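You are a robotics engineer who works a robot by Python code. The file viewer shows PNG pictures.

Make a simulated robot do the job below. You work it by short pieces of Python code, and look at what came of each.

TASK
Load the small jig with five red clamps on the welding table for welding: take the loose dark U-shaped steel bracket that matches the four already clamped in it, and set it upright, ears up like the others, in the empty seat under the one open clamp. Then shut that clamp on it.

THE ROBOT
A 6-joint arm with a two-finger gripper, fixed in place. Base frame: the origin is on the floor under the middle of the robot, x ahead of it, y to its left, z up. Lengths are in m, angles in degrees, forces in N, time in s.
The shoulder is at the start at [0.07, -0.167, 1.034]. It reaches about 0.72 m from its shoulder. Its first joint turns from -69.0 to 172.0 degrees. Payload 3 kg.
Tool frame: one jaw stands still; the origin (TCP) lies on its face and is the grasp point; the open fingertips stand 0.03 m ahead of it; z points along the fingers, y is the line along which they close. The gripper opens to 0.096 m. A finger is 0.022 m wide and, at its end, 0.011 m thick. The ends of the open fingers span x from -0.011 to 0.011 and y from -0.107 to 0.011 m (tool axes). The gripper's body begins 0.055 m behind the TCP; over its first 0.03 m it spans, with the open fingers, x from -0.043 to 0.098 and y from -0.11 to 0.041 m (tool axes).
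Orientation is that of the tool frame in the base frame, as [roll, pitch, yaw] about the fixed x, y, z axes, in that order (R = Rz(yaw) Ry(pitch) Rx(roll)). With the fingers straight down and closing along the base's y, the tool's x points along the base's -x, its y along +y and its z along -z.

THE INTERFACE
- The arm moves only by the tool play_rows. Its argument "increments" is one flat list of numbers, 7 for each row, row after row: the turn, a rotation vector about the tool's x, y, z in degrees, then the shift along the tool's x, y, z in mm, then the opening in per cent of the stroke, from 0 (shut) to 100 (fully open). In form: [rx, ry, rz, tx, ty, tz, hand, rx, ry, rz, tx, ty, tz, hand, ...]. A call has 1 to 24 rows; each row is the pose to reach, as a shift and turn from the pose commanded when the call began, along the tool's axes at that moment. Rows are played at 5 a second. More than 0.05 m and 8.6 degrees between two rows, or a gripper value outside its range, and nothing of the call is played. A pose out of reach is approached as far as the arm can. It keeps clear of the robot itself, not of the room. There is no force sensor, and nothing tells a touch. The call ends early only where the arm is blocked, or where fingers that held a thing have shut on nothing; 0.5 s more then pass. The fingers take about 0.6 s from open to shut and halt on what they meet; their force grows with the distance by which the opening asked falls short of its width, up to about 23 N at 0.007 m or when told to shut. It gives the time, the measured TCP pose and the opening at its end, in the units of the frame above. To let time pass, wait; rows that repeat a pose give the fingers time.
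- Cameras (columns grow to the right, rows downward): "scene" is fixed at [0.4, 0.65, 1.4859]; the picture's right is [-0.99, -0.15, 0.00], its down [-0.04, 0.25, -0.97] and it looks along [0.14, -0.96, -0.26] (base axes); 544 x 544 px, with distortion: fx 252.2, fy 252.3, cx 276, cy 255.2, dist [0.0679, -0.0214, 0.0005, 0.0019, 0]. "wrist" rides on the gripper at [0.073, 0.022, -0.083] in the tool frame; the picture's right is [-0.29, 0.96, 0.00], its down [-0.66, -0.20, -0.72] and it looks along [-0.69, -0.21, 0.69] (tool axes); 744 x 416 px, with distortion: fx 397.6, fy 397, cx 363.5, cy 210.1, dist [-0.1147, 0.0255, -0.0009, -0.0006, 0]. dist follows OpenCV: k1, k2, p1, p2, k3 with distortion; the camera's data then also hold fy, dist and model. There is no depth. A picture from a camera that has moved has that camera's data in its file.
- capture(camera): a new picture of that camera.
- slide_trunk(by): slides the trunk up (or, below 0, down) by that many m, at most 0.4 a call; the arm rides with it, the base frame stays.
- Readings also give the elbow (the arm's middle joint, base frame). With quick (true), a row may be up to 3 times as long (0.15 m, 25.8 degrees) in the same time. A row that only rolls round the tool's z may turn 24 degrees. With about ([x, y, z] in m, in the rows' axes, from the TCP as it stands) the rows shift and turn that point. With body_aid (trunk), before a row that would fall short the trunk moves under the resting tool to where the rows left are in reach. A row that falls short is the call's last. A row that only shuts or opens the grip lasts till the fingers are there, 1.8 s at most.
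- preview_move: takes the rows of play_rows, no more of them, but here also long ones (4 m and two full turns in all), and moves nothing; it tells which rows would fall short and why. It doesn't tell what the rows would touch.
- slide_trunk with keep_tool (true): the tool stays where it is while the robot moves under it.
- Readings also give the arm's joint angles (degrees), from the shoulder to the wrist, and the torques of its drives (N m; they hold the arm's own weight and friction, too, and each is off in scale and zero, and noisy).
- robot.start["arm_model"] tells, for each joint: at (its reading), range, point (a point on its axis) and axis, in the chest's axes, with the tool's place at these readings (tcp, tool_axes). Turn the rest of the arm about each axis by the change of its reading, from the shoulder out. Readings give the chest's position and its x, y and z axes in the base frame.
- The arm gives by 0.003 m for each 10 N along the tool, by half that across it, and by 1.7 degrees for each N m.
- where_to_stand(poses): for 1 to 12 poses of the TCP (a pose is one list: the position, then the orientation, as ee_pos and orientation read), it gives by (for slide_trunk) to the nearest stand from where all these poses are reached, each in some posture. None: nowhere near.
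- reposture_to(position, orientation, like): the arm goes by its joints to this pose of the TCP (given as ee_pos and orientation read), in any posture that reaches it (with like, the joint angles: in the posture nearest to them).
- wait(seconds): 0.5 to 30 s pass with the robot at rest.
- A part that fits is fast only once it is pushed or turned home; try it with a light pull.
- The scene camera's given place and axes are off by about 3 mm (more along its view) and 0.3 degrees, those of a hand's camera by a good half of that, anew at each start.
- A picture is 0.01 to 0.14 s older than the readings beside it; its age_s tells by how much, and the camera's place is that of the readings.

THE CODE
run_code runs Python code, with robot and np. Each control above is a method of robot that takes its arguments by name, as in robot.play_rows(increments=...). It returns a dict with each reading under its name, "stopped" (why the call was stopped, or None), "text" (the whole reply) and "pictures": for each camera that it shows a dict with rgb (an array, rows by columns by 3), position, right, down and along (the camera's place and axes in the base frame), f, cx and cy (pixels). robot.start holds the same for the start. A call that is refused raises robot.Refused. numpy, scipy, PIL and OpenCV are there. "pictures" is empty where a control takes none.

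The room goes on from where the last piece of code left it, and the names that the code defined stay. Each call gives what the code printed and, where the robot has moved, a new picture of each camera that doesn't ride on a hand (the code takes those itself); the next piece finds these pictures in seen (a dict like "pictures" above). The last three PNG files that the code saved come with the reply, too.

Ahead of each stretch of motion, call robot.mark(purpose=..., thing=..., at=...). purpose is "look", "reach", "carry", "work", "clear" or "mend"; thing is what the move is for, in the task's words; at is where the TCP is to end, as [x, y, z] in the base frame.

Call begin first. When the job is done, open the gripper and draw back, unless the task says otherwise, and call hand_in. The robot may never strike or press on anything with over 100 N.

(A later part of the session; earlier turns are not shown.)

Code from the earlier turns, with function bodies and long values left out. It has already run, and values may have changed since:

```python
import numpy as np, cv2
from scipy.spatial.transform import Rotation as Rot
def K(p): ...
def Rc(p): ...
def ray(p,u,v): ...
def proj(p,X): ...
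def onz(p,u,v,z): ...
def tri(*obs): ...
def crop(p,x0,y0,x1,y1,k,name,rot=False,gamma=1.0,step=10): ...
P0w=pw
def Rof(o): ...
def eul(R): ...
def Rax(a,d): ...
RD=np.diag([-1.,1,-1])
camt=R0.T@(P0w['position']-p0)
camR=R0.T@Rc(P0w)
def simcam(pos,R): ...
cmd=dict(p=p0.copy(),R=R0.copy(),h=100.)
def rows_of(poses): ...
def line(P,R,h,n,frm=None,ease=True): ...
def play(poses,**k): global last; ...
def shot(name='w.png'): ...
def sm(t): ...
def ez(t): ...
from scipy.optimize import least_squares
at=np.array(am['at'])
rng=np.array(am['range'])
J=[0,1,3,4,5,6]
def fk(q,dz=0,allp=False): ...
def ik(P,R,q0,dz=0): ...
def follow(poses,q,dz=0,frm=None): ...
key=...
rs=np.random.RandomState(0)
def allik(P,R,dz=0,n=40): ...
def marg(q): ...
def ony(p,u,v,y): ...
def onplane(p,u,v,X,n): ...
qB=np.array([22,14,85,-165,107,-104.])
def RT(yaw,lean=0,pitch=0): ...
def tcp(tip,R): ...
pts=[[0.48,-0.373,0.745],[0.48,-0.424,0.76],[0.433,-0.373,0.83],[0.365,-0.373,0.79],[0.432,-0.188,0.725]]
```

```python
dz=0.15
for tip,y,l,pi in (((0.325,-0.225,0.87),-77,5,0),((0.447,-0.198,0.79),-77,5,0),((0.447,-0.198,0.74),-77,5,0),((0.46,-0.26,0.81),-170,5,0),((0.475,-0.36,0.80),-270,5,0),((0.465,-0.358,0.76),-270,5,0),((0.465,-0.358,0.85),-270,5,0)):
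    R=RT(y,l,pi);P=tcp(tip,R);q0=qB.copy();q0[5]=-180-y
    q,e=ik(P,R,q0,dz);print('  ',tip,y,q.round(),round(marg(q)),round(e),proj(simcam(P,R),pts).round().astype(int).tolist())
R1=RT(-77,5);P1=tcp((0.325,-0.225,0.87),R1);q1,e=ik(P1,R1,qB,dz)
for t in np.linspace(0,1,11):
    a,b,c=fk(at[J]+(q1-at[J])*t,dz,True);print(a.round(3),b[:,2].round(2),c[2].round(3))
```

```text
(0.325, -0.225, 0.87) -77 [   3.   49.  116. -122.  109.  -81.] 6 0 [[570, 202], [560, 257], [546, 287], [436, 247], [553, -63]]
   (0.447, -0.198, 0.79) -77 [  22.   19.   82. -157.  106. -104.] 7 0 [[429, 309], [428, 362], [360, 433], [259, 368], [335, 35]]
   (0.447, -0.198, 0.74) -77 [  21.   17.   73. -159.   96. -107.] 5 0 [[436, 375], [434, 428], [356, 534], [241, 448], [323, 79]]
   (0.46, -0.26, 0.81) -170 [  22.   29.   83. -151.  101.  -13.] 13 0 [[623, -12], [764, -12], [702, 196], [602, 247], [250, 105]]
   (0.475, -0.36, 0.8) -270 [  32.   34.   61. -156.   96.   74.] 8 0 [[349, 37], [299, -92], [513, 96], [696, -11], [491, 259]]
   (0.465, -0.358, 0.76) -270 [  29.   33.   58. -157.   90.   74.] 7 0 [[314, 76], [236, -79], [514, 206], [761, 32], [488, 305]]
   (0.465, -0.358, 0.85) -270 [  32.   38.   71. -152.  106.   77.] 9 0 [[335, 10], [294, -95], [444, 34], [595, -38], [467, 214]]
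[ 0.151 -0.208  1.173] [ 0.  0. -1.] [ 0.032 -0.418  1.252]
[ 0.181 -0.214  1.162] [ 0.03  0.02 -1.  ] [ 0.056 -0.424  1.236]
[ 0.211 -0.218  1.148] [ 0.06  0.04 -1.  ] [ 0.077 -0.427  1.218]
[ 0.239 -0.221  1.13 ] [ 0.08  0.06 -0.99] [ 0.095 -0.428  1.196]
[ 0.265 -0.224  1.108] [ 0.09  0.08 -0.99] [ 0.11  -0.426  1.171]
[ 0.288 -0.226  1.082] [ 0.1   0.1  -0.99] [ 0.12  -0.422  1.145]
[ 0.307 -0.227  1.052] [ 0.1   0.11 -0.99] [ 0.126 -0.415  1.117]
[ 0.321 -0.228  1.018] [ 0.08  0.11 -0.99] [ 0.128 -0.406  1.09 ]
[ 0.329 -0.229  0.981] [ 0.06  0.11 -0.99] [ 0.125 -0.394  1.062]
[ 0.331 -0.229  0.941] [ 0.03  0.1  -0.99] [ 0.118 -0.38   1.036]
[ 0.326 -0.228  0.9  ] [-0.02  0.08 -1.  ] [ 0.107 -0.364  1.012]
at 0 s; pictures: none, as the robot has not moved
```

```python
R1=RT(-77,5);P1=tcp((0.322,-0.225,0.855),R1);q1,e=ik(P1,R1,qB,dz)
def mark(pu,th,a): robot.mark(purpose=pu,thing=th,at=[float(x) for x in a])
BR='loose dark U-shaped steel bracket'
mark('reach',BR,P1)
r=robot.slide_trunk(by=0.15);print(r['text'])
r=robot.reposture_to(position=[float(x) for x in P1],orientation=[float(x) for x in eul(R1)],like=[float(x) for x in np.insert(q1,2,0)]);print(r['text'])
cmd.update(p=P1,R=R1);print(P1,eul(R1))
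W1=shot()
```

```text
clock: 2.4
ee_pos: [0.1499, -0.2105, 1.174]
orientation: [179.7, 0.2, -179.9]
gripper_width: 0.0959
joint angles: [49.4, 106.2, 0.0, 139.8, -41.9, 110.5, -128.6]
joint torques: [1.59, 4.87, -0.54, -3.47, 0.71, 0.21, -0.04]
elbow: [0.0314, -0.4188, 1.2529]
trunk travel left (down, up): [-0.762, 0.178]
chest position: [-0.0009, -0.0017, 1.1844]
chest axes: [[1.0, 0.0, 0.0005], [0.0, 1.0, 0.0022], [-0.0005, -0.0022, 1.0]]
clock: 4.6
ee_pos: [0.3233, -0.2278, 0.8843]
orientation: [-179.9, -5.1, 103.0]
gripper_width: 0.0959
joint angles: [0.7, 47.3, 0.0, 115.5, -124.4, 107.2, -82.1]
joint torques: [5.45, 6.23, -0.56, 3.45, 0.88, 0.25, 0.04]
elbow: [0.0998, -0.3583, 1.007]
trunk travel left (down, up): [-0.762, 0.178]
chest position: [-0.0, -0.0025, 1.1841]
chest axes: [[1.0, 0.0, -0.0003], [0.0, 1.0, 0.002], [0.0003, -0.002, 1.0]]
[ 0.3226 -0.2275  0.8849] [180.  -5. 103.]
at 5 s; pictures: scene, w.png
```

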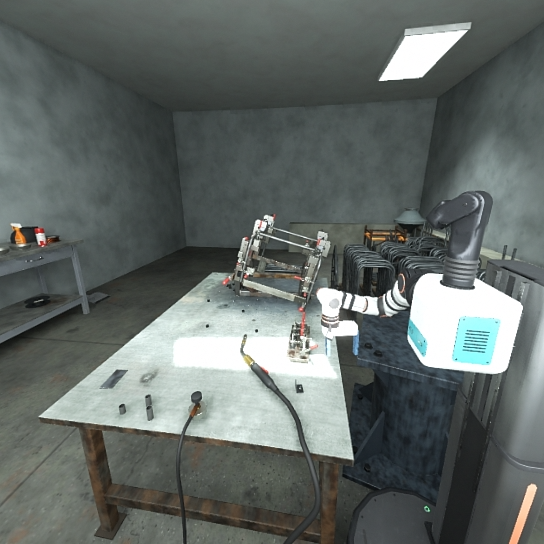

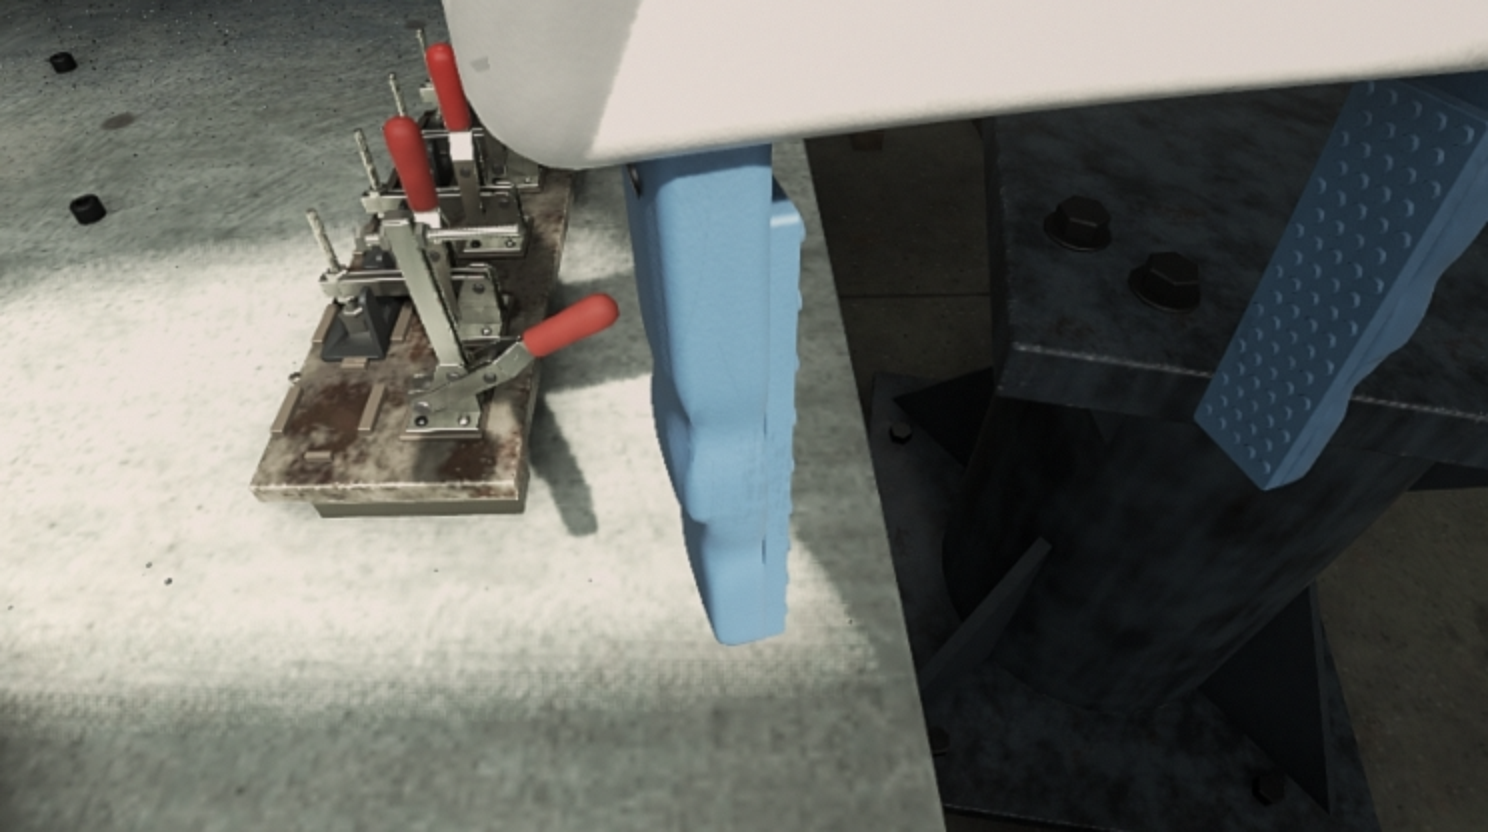

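```python
def avgshot(n=6):
    qs=[robot.capture(camera='wrist')['pictures']['wrist'] for i in range(n)]
    q=dict(qs[-1]);q['rgb']=np.mean([x['rgb'] for x in qs],0).round().astype(np.uint8);return q
crop(W1,525,155,625,280,10,'a.png',rot=True,gamma=0.75,step=5)
crop(W1,425,185,580,320,9,'b.png',rot=True,gamma=0.8,step=5)
crop(seen['scene'],270,270,400,400,8,'c.png')
```

```text
at 5 s; pictures: a.png, b.png, c.png
```

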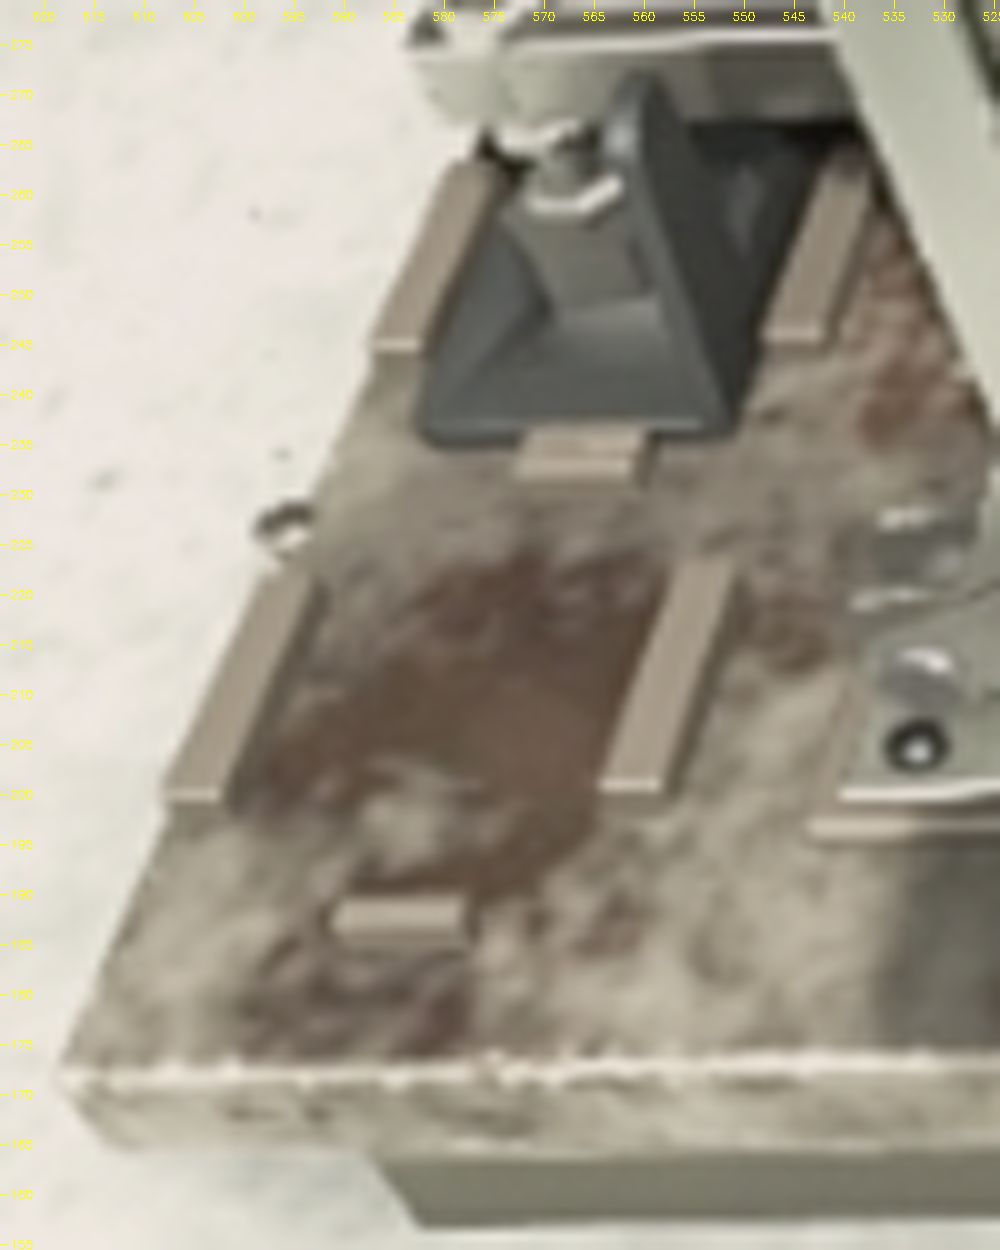

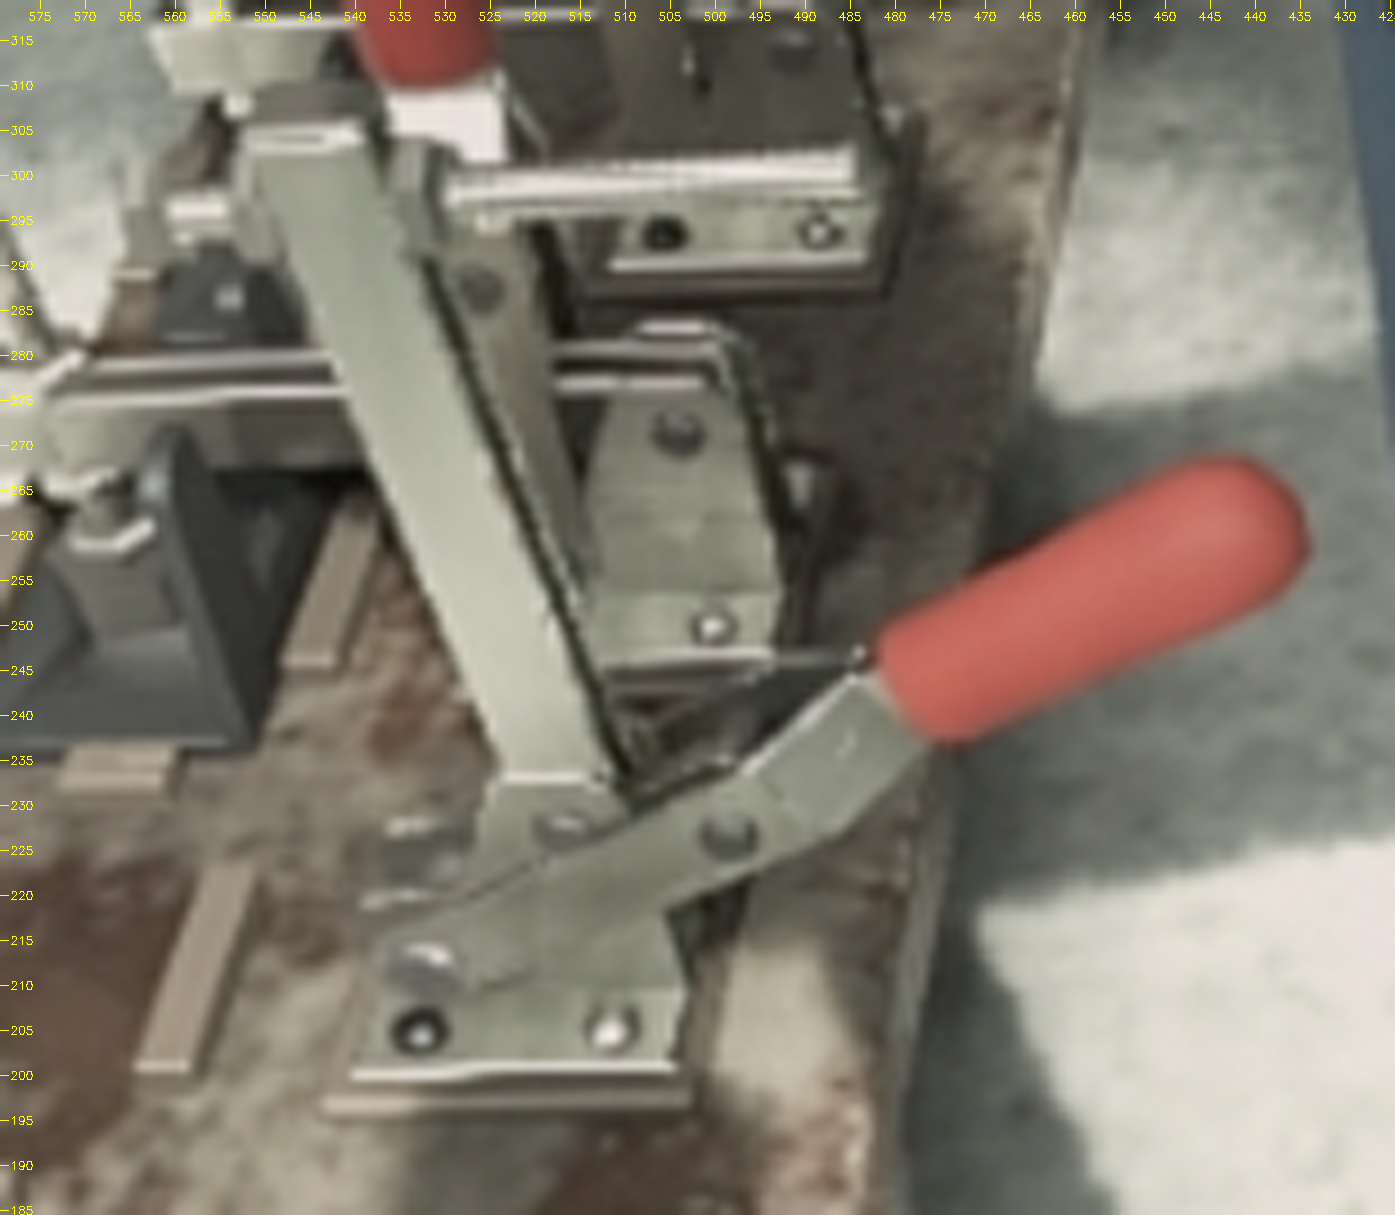

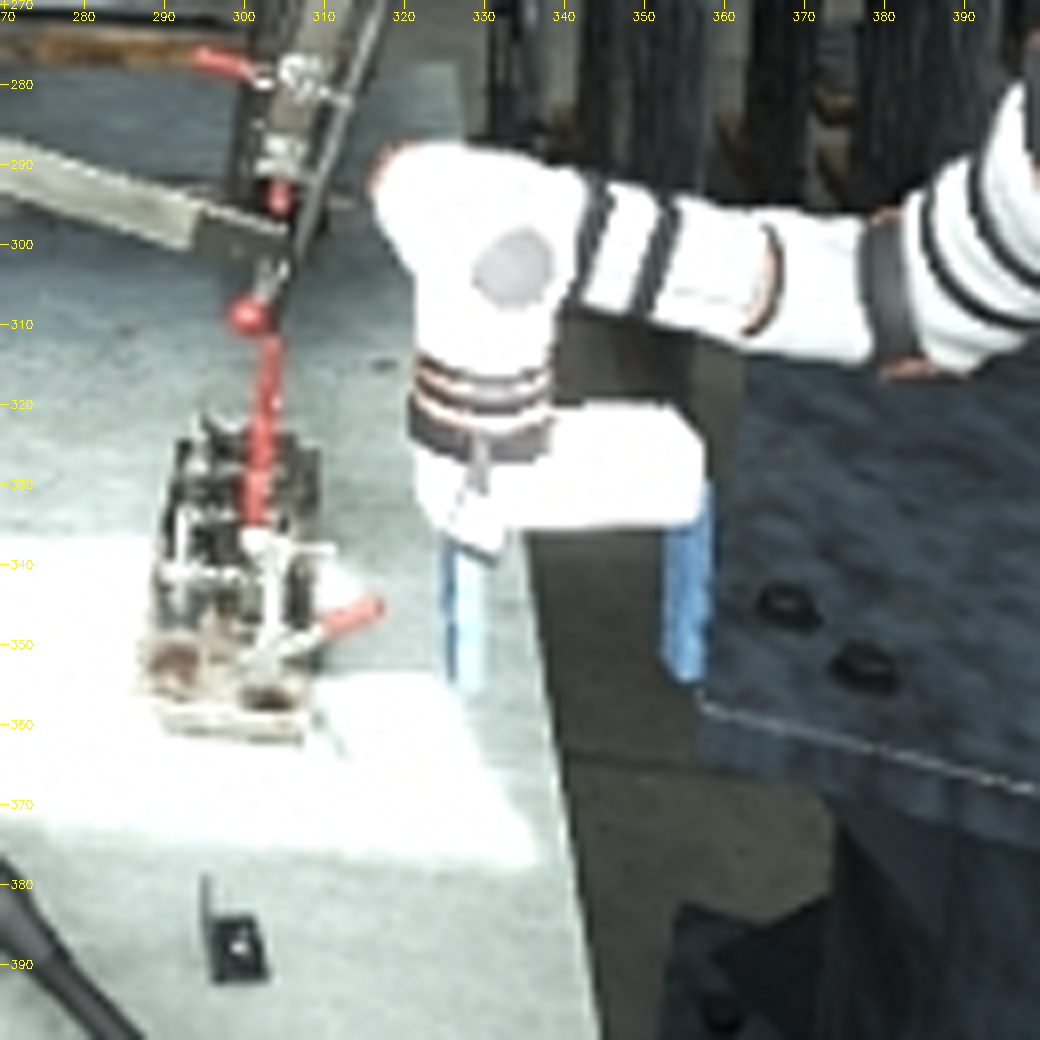

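```python
for nme,a,b in [('screw',(318.5,220),(532.6,205)),('screw2',(314.7,211.3),(511.6,205)),('corner',(327.5,194),(484,172.5)),('foot',(328,184),(481,159)),('fence',(326,228.5),(561,201)),('hend',(286,209.5),(443,260)),('h2top',(268.3,280),(542.5,349)),('nut',(275.7,313),(699.5,311)),('spindle',(290.5,245),(485,300.5))]:
    print(nme,tri((P0w,*a),(W1,*b)))
for z in (0.7465,):
  for nme,q in [('near0',(564.5,200.7)),('near1',(557,223.3)),('near0o',(558.3,200.7)),('far0',(602.3,199.7)),('far1',(593,222.8)),('side0',(589.7,189.3)),('side1',(577.3,189.5)),('mid0',(573,232.3)),('mid1',(561,232.3)),('n2',(548.3,246)),('f2',(582,244.7)),('b0',(582.7,236.7)),('b1',(551,236.5))]: print(nme,onz(W1,*q,z))
```

```text
screw (array([ 0.4407, -0.3634,  0.7452]), [1.3, 1.3])
screw2 (array([ 0.424 , -0.3624,  0.7449]), [0.9, 0.9])
corner (array([ 0.4003, -0.3345,  0.7419]), [2.4, 2.4])
foot (array([ 0.4021, -0.3361,  0.7215]), [1.9, 1.9])
fence (array([ 0.4629, -0.3614,  0.7431]), [0.8, 0.8])
hend (array([ 0.3664, -0.3704,  0.7914]), [1.3, 1.3])
h2top (array([ 0.4362, -0.4217,  0.8338]), [1.1, 1.1])
nut (array([ 0.6894, -0.5546,  0.7252]), [0.3, 0.3])
spindle (array([ 0.3889, -0.3706,  0.8263]), [1.3, 1.3])
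near0 [ 0.463  -0.3574  0.7465]
near1 [ 0.4632 -0.381   0.7465]
near0o [ 0.4581 -0.3572  0.7465]
far0 [ 0.4929 -0.3577  0.7465]
far1 [ 0.4932 -0.382   0.7465]
side0 [ 0.4796 -0.347   0.7465]
side1 [ 0.47   -0.3468  0.7465]
mid0 [ 0.4795 -0.392   0.7465]
mid1 [ 0.4692 -0.3915  0.7465]
n2 [ 0.4625 -0.4073  0.7465]
f2 [ 0.4917 -0.4074  0.7465]
b0 [ 0.4894 -0.3977  0.7465]
b1 [ 0.462  -0.3959  0.7465]
at 5 s; pictures: none, as the robot has not moved
```

```python
bp=[onz(P0w,*q,0.724) for q in [(455.5,163.5),(426.5,175.5),(434,187.5),(462.5,177)]]+[[0.448,-0.2,0.753],[0.443,-0.176,0.753]]
print(np.array(bp))
for tip in [(0.452,-0.196,0.78),(0.452,-0.192,0.77),(0.452,-0.185,0.775),(0.45,-0.198,0.74)]:
    print(tip,proj(simcam(tcp(tip,R1),R1),bp).round().tolist())
print(proj(simcam(np.zeros(3),np.eye(3)),[[0.011,0,0.03],[0.011,0.011,0.03],[0.011,-0.096,0.03],[-0.011,-0.096,0.03]]))
crop(W1,335,80,415,180,10,'a.png',rot=True,step=5)
crop(W1,70,160,160,240,10,'b.png',rot=True,step=5,gamma=0.6)
```

```text
[[ 0.4155 -0.1719  0.724 ]
 [ 0.4247 -0.2106  0.724 ]
 [ 0.4486 -0.2049  0.724 ]
 [ 0.4409 -0.1661  0.724 ]
 [ 0.448  -0.2     0.753 ]
 [ 0.443  -0.176   0.753 ]]
(0.452, -0.196, 0.78) [[279.0, 12.0], [313.0, 95.0], [363.0, 80.0], [337.0, -8.0], [358.0, 98.0], [339.0, 39.0]]
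(0.452, -0.192, 0.77) [[276.0, 28.0], [312.0, 112.0], [362.0, 98.0], [336.0, 9.0], [358.0, 119.0], [338.0, 59.0]]
(0.452, -0.185, 0.775) [[281.0, 41.0], [315.0, 120.0], [364.0, 107.0], [339.0, 23.0], [360.0, 129.0], [341.0, 73.0]]
(0.45, -0.198, 0.74) [[260.0, 37.0], [305.0, 134.0], [364.0, 118.0], [332.0, 13.0], [359.0, 148.0], [335.0, 77.0]]
[[355.9029  94.5118]
 [389.2012  85.539 ]
 [118.777  164.0233]
 [154.2492 202.4782]]
at 5 s; pictures: a.png, b.png
```

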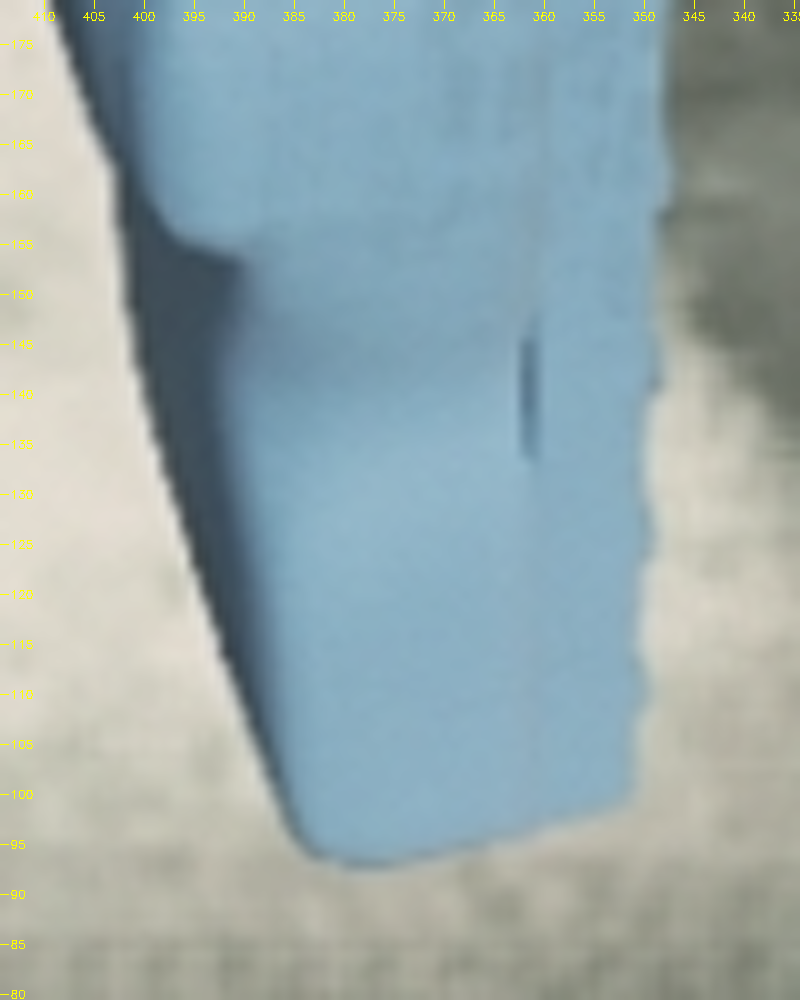

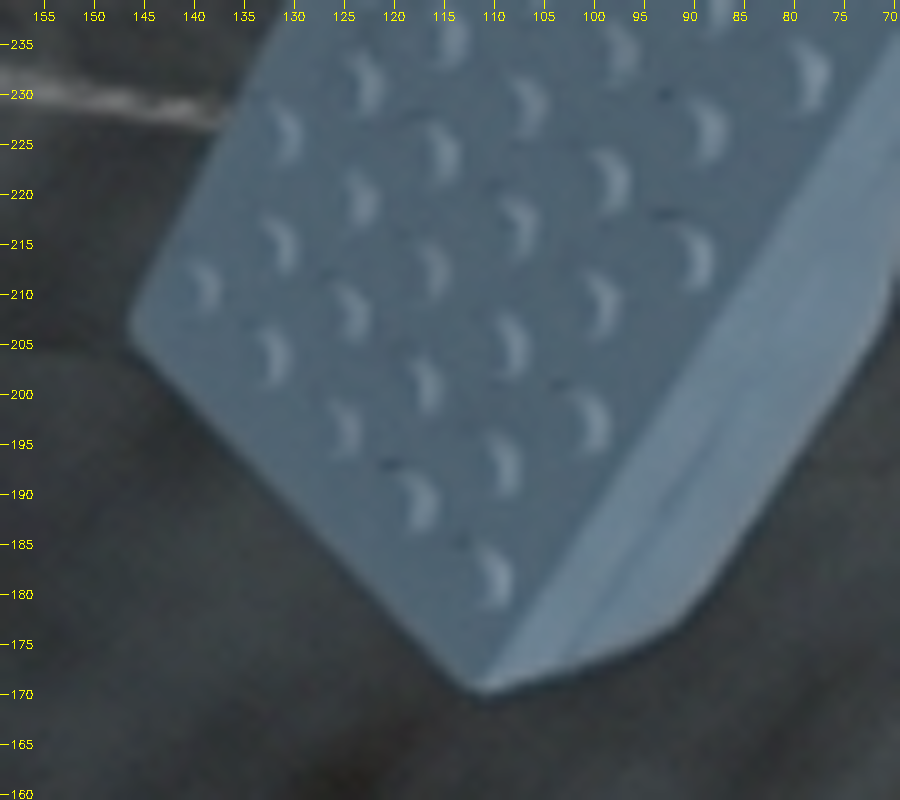

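```python
P2=tcp((0.451,-0.190,0.772),R1)
a=cmd['p'].copy();path=[];n=8
for i in range(1,n+1):
    t=ez(i/n);P=a+(P2-a)*(1-(1-t)**1.3);P[2]=a[2]+(P2[2]-a[2])*t**1.2;path.append((P,R1,100-62*t))
pv=robot.preview_move(increments=rows_of(path));print(pv['text'])
if 'would fall short: row' not in pv['text']:
    mark('reach',BR,P2);play(path);W2=shot();L2=last
    crop(W2,255,0,395,135,9,'a.png',rot=True,gamma=0.7,step=5)
    crop(W2,200,260,560,416,4,'b.png',rot=True,gamma=0.8)
```

```text
every row is in reach
clock: 7.1
ee_pos: [0.4513, -0.1939, 0.803]
orientation: [179.9, -5.3, 103.1]
gripper_width: 0.037
joint angles: [22.4, 16.8, 0.0, 78.4, -159.0, 102.6, -105.4]
joint torques: [10.03, 3.32, -0.54, 5.19, 0.84, 0.27, 0.03]
elbow: [0.1914, -0.242, 0.9627]
joints allow a turn about the tool's z of: [270.0, -60.0]
trunk travel left (down, up): [-0.762, 0.178]
chest position: [0.0006, -0.0019, 1.1846]
chest axes: [[1.0, 0.0, -0.0007], [0.0, 1.0, 0.0017], [0.0007, -0.0017, 1.0]]
cmd [ 0.4516 -0.1925  0.8019] [180.  -5. 103.] stopped None
at 7 s; pictures: scene, w.png, a.png, b.png
```

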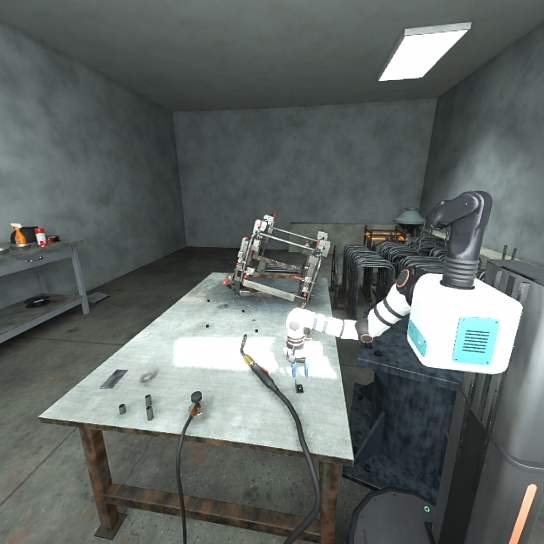

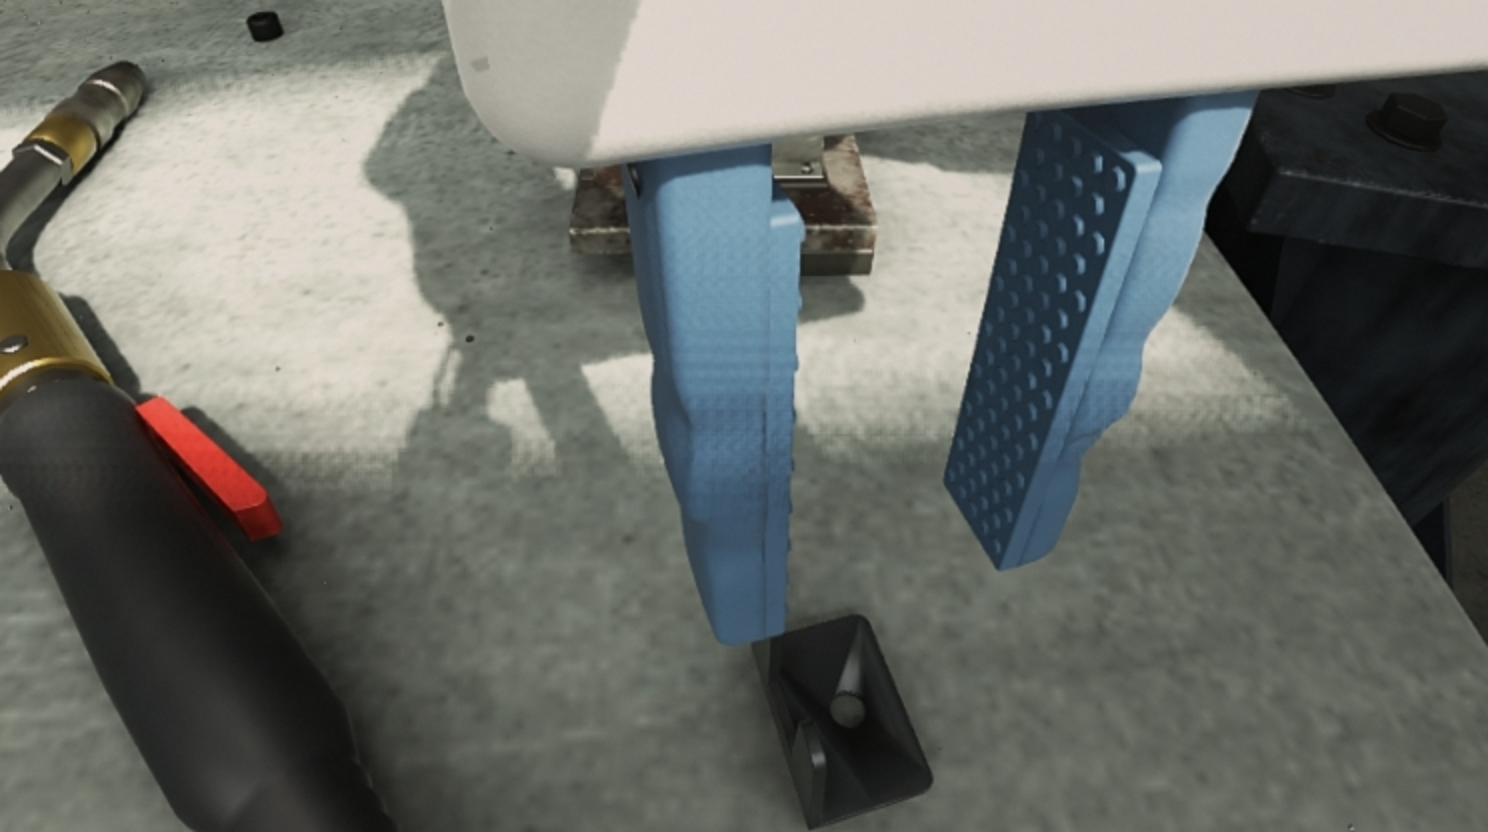

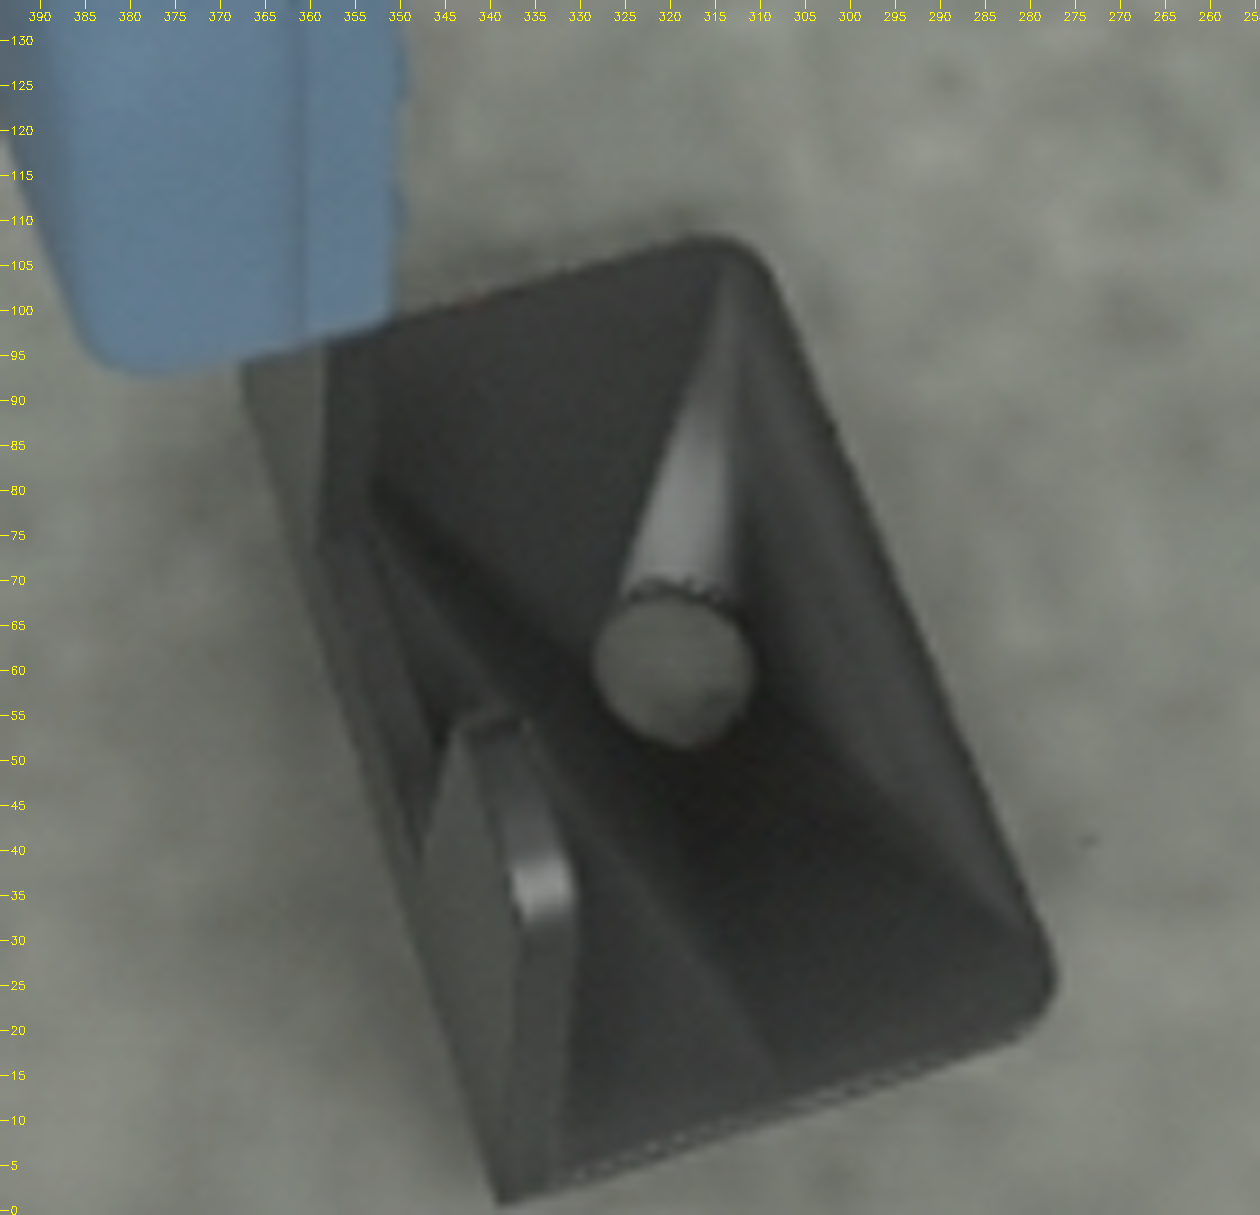

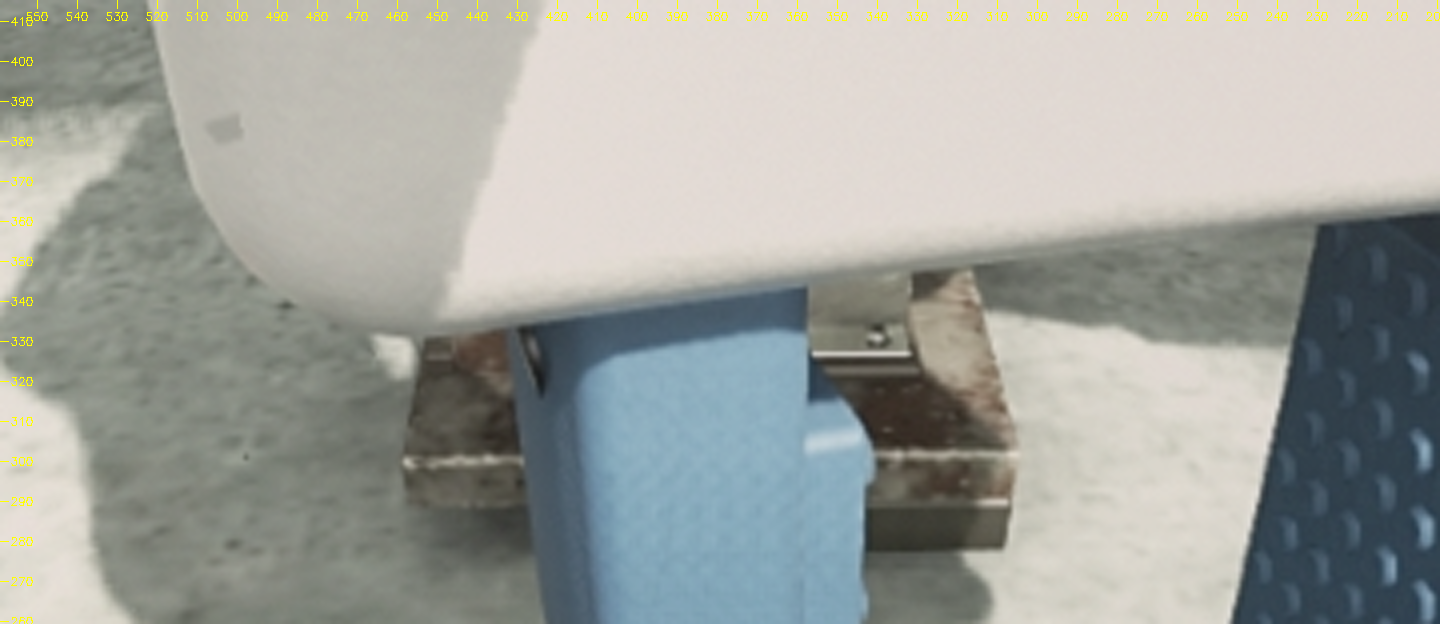

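```python
def blob(p,u,v,r=4):
    g=p['rgb'].astype(float).mean(2);u0,v0=int(round(u)),int(round(v));a=g[v0-r:v0+r+1,u0-r:u0+r+1]
    m=np.median(np.r_[a[0],a[-1],a[:,0],a[:,-1]]);w=np.clip(m-a-(m-a.min())*0.35,0,None);yy,xx=np.mgrid[-r:r+1,-r:r+1]
    return (u0+(w*xx).sum()/w.sum(),v0+(w*yy).sum()/w.sum())
V={'0':P0w,'1':W1,'2':W2}
OB={'screw2':{'0':(314.7,211.3),'1':(511.6,205),'2':(339.7,331.3)},
'screw':{'0':(318.5,220),'1':(532.6,205)},
'cn':{'0':(327.5,194),'1':(484,172.5),'2':(305,302)},
'cf':{'1':(618.5,171.7),'2':(458.5,299.5)},
'foot':{'0':(328,184),'1':(481,159),'2':(308,278)},
'nut':{'0':blob(P0w,275.7,313,7),'1':blob(W1,699.5,311,13),'2':blob(W2,610.8,402.3,12)},
's1':{'1':blob(W1,659.3,124.8),'2':blob(W2,508.3,245.8)},
's2':{'1':blob(W1,668.8,132.8),'2':blob(W2,523,253.3)},
'hole':{'0':(444.5,174.7),'2':(319.5,60)},
'ff':{'1':(605,200),'2':(449.5,327.5)},
'fence':{'0':(326,228.5),'1':(561,201)},
'hend':{'0':(286,209.5),'1':(443,260)},
'h2top':{'0':(268.3,280),'1':(542.5,349)},
'spindle':{'0':(290.5,245),'1':(485,300.5)},
'ear':{'0':(459,195),'2':(339,52)}}
def adj(p,m,d=np.zeros(6)):
    q=dict(p);Rt=Rc(p)@camR.T;T=p['position']-Rt@camt
    Rt=Rot.from_rotvec(d[3:],degrees=True).as_matrix()@Rt;T=T+d[:3]/1000
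    M=Rt@Rot.from_rotvec(m[3:],degrees=True).as_matrix()@camR
    q.update(position=T+Rt@(camt+m[:3]/1000),right=M[:,0],down=M[:,1],along=M[:,2],T=T,Rt=Rt);return q
TC=simcam(np.zeros(3),np.eye(3))
FO=[([0.011,0,0.03],(350.5,98.7)),([0.011,-0.096,0.03],(111.5,169.5)),([-0.011,-0.096,0.03],(147.5,206))]
def BA(fw=1/2.):
    ks=list(V);ns=list(OB)
    X0=np.array([tri(*[(V[k],*uv) for k,uv in OB[n].items()])[0] for n in ns])
    def un(x): return x[:6],{k:x[6+6*i:12+6*i] for i,k in enumerate(ks)},X0+x[6+6*len(ks):].reshape(-1,3)/1000
    def f(x):
        m,d,X=un(x);r=[m[:3]/1.7,m[3:]/0.17]
        for k in ks:
            c=adj(V[k],m,d[k]);r+=[d[k][:3]/0.5,d[k][3:]/0.15]
            ii=[i for i,n in enumerate(ns) if k in OB[n]]
            r.append(((proj(c,X[ii])-np.array([OB[ns[i]][k] for i in ii]))/0.5).ravel())
        r.append(((proj(adj(TC,m),[a for a,b in FO])-np.array([b for a,b in FO]))*fw).ravel())
        return np.concatenate(r)
    r=least_squares(f,np.zeros(6+6*len(ks)+3*len(ns)),loss='soft_l1',f_scale=2,diff_step=None)
    m,d,X=un(r.x);print('mount',m.round(2),'cost',r.cost)
    for k in ks:print(k,d[k].round(2))
    C={k:adj(V[k],m,d[k]) for k in ks}
    for n,x in zip(ns,X):print(n,x,{k:(proj(C[k],x)[0]-uv).round(1).tolist() for k,uv in OB[n].items()})
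    return m,C,dict(zip(ns,X))
m,C,X=BA()
print(proj(adj(TC,m),[a for a,b in FO]))
```

```text
mount [-0.2   1.93  1.99 -0.07 -0.06  0.03] cost 18.751625482167
0 [-0.06  0.12 -0.08  0.01 -0.05  0.03]
1 [ 0.31 -0.49  0.3  -0.09  0.05  0.01]
2 [-0.24  0.34 -0.21  0.07 -0.04 -0.09]
screw2 [ 0.4242 -0.3595  0.7461] {'0': [0.2, 0.7], '1': [-0.6, -0.0], '2': [0.2, -0.1]}
screw [ 0.4415 -0.3614  0.7449] {'0': [0.0, -0.0], '1': [0.0, 0.0]}
cn [ 0.4032 -0.3344  0.7391] {'0': [-0.1, -0.6], '1': [2.0, 1.2], '2': [-0.7, -0.7]}
cf [ 0.5024 -0.3356  0.7401] {'1': [-0.2, -0.3], '2': [0.2, 0.2]}
foot [ 0.4034 -0.3345  0.72  ] {'0': [0.2, -0.6], '1': [-0.0, -0.1], '2': [0.2, 0.4]}
nut [ 0.6877 -0.5511  0.7262] {'0': [-0.0, 0.3], '1': [-0.1, -0.2], '2': [0.0, 0.0]}
s1 [ 0.5343 -0.3086  0.7201] {'1': [-0.0, -0.0], '2': [0.0, 0.0]}
s2 [ 0.5421 -0.3134  0.7239] {'1': [-0.1, -0.1], '2': [0.1, 0.1]}
hole [ 0.4327 -0.1858  0.7209] {'0': [-0.2, 0.2], '2': [-0.0, -0.1]}
ff [ 0.4976 -0.3587  0.7456] {'1': [0.2, 0.3], '2': [-0.2, -0.3]}
fence [ 0.4634 -0.3593  0.7435] {'0': [-0.2, 0.5], '1': [-0.1, -0.3]}
hend [ 0.3679 -0.3689  0.7902] {'0': [-0.0, 0.0], '1': [-0.0, -0.0]}
h2top [ 0.4371 -0.4195  0.833 ] {'0': [0.0, -0.2], '1': [0.1, 0.1]}
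spindle [ 0.3902 -0.3688  0.8252] {'0': [0.1, -0.2], '1': [0.1, 0.1]}
ear [ 0.4448 -0.1731  0.75  ] {'0': [0.1, -0.1], '2': [0.0, 0.0]}
[[349.3948  98.5413]
 [112.0527 168.2865]
 [148.3003 206.5464]]
at 7 s; pictures: none, as the robot has not moved
```

```python
c=C['2']
a=onz(c,339.5,0.5,0.7198);b=onz(c,367.5,89.5,0.7198);print('outer bottom edge',a,b,np.linalg.norm(b-a),np.degrees(np.arctan2(*(b-a)[[1,0]])))
a2=onz(c,278.3,31,0.7224);b2=onz(c,308,102.5,0.7224);print('foot edge',a2,b2,np.degrees(np.arctan2(*(b2-a2)[[1,0]])))
a3=onz(c,350,99.2,0.7224);b3=onz(c,318,108,0.7224);print('far side',a3,b3,np.degrees(np.arctan2(*(a3-b3)[[1,0]])))
a4=onz(c,339,0.3,0.7198);b4=onz(c,283,18.2,0.7198);print('near side',a4,b4,np.degrees(np.arctan2(*(a4-b4)[[1,0]])))
u=(b-a)/np.linalg.norm(b-a);nn=np.array([-u[1],u[0],0]);print(nn,'depth',(a-a2)@nn,(a-b2)@nn,'width',(b3-b4)@u,(a3-a4)@u)
for q in [(343,52),(337.7,38),(336,31),(347.5,39),(359,73)]:
    x=onplane(c,*q,a,nn);print(q,x,(x-a)@u)
print(c['T'],c['T']+0.03*c['Rt'][:,2],eul(c['Rt']))
c=C['1']
for nme,q in [('near0',(564.5,200.7)),('near1',(557,223.3)),('near0o',(558.3,200.7)),('far0',(602.3,199.7)),('far1',(593,222.8)),('side0',(589.7,189.3)),('side1',(577.3,189.5)),('mid0',(573,232.3)),('mid1',(561,232.3)),('n2',(548.3,246)),('f2',(582,244.7)),('b0',(582.7,236.7)),('b1',(551,236.5))]: print(nme,onz(c,*q,0.7435))
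for nme,q in [('pad',(566,295)),('pad',(565,289)),('armtop',(552,304)),('armtop',(540,305)),('piv',(517,227.5)),('hp',(532.5,212)),('link',(498.5,226.5))]: print(nme,ony(c,*q,-0.3705),ony(c,*q,-0.365))
```

```text
outer bottom edge [ 0.4439 -0.1623  0.7198] [ 0.4526 -0.2015  0.7198] 0.04014222581410753 -77.46649833661871
foot edge [ 0.4175 -0.1717  0.7224] [ 0.4249 -0.2049  0.7224] -77.43740530878449
far side [ 0.4444 -0.2046  0.7224] [ 0.4291 -0.208   0.7224] 12.783215598671324
near side [ 0.4437 -0.1622  0.7198] [ 0.4198 -0.1674  0.7198] 12.26824176346879
[0.9762 0.217  0.    ] depth 0.027886044506521164 0.027868756099936654 width 0.04169904864296197 0.041517075221980365
(343, 52) [ 0.4463 -0.1729  0.7508] 0.010869760616128652
(337.7, 38) [ 0.4451 -0.1675  0.752 ] 0.005311106320572935
(336, 31) [ 0.4446 -0.1654  0.7508] 0.003200859994907454
(347.5, 39) [ 0.4466 -0.1745  0.7311] 0.012509198077338282
(359, 73) [ 0.45   -0.1895  0.7295] 0.0279089674652587
[ 0.4521 -0.1932  0.8034] [ 0.4516 -0.1905  0.7735] [179.7615  -5.276  102.95  ]
near0 [ 0.4663 -0.3594  0.7435]
near1 [ 0.4665 -0.3832  0.7435]
near0o [ 0.4614 -0.3592  0.7435]
far0 [ 0.4964 -0.3597  0.7435]
far1 [ 0.4968 -0.3843  0.7435]
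side0 [ 0.483  -0.3489  0.7435]
side1 [ 0.4733 -0.3487  0.7435]
mid0 [ 0.4829 -0.3943  0.7435]
mid1 [ 0.4726 -0.3938  0.7435]
n2 [ 0.4658 -0.4098  0.7435]
f2 [ 0.4953 -0.4099  0.7435]
b0 [ 0.4929 -0.4001  0.7435]
b1 [ 0.4653 -0.3983  0.7435]
pad [ 0.4433 -0.3705  0.8223] [ 0.4404 -0.365   0.8262]
pad [ 0.4442 -0.3705  0.8175] [ 0.4413 -0.365   0.8215]
armtop [ 0.4321 -0.3705  0.8286] [ 0.4296 -0.365   0.8323]
armtop [ 0.4244 -0.3705  0.8289] [ 0.422  -0.365   0.8326]
piv [ 0.4273 -0.3705  0.7594] [ 0.4249 -0.365   0.7649]
hp [ 0.4439 -0.3705  0.7429] [ 0.441  -0.365   0.7488]
link [ 0.4138 -0.3705  0.7576] [ 0.4116 -0.365   0.7632]
at 7 s; pictures: none, as the robot has not moved
```

```python
c=C['2'];Aed=a.copy();Ued=u.copy();Ned=nn.copy()
Rg=RT(-77.5,5)
tipg=Aed+0.0335*Ued+0.0004*Ned;tipg[2]=0.737
off=cmd['p']-c['T']
Pg=tcp(tipg,Rg)+off
path=line(Pg,Rg,14,6)
path=[(P+Ned*0.0012*np.sin(np.pi*((i+1)/6)**2),R,h) for i,(P,R,h) in enumerate(path)]
for P,R,h in path: t_=P-off+0.03*R[:,2];print(t_,round((t_-Aed)@Ned*1000,1),round(h))
path+=[(Pg,Rg,0)]
pv=robot.preview_move(increments=rows_of(path));print(pv['text'])
if 'every row' in pv['text']:
    mark('reach',BR,Pg);play(path);W3=shot();L3=last
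    crop(W3,235,0,405,150,8,'a.png',rot=True,gamma=0.7,step=5)
```

```text
[ 0.4516 -0.1911  0.7691] 1.2 35
[ 0.4519 -0.1918  0.7627] 1.4 31
[ 0.4524 -0.1926  0.7552] 1.7 26
[ 0.4527 -0.1934  0.7478] 1.8 21
[ 0.4525 -0.1942  0.7414] 1.5 17
[ 0.4516 -0.1949  0.737 ] 0.4 14
every row is in reach
clock: 9.2
ee_pos: [0.4516, -0.1977, 0.7661]
orientation: [-179.7, -5.2, 102.7]
gripper_width: 0.0022
joint angles: [21.7, 15.9, 0.0, 71.6, -160.5, 95.7, -107.2]
joint torques: [10.28, 3.3, -0.57, 4.91, 0.86, 0.23, 0.02]
elbow: [0.19, -0.2401, 0.9604]
joints allow a turn about the tool's z of: [280.0, -60.0]
trunk travel left (down, up): [-0.762, 0.178]
chest position: [0.0005, -0.0019, 1.1846]
chest axes: [[1.0, 0.0, -0.0006], [0.0, 1.0, 0.0016], [0.0006, -0.0016, 1.0]]
cmd [ 0.4517 -0.1968  0.7654] [180.   -5.  102.5] stopped None
at 9 s; pictures: scene, w.png, a.png
```

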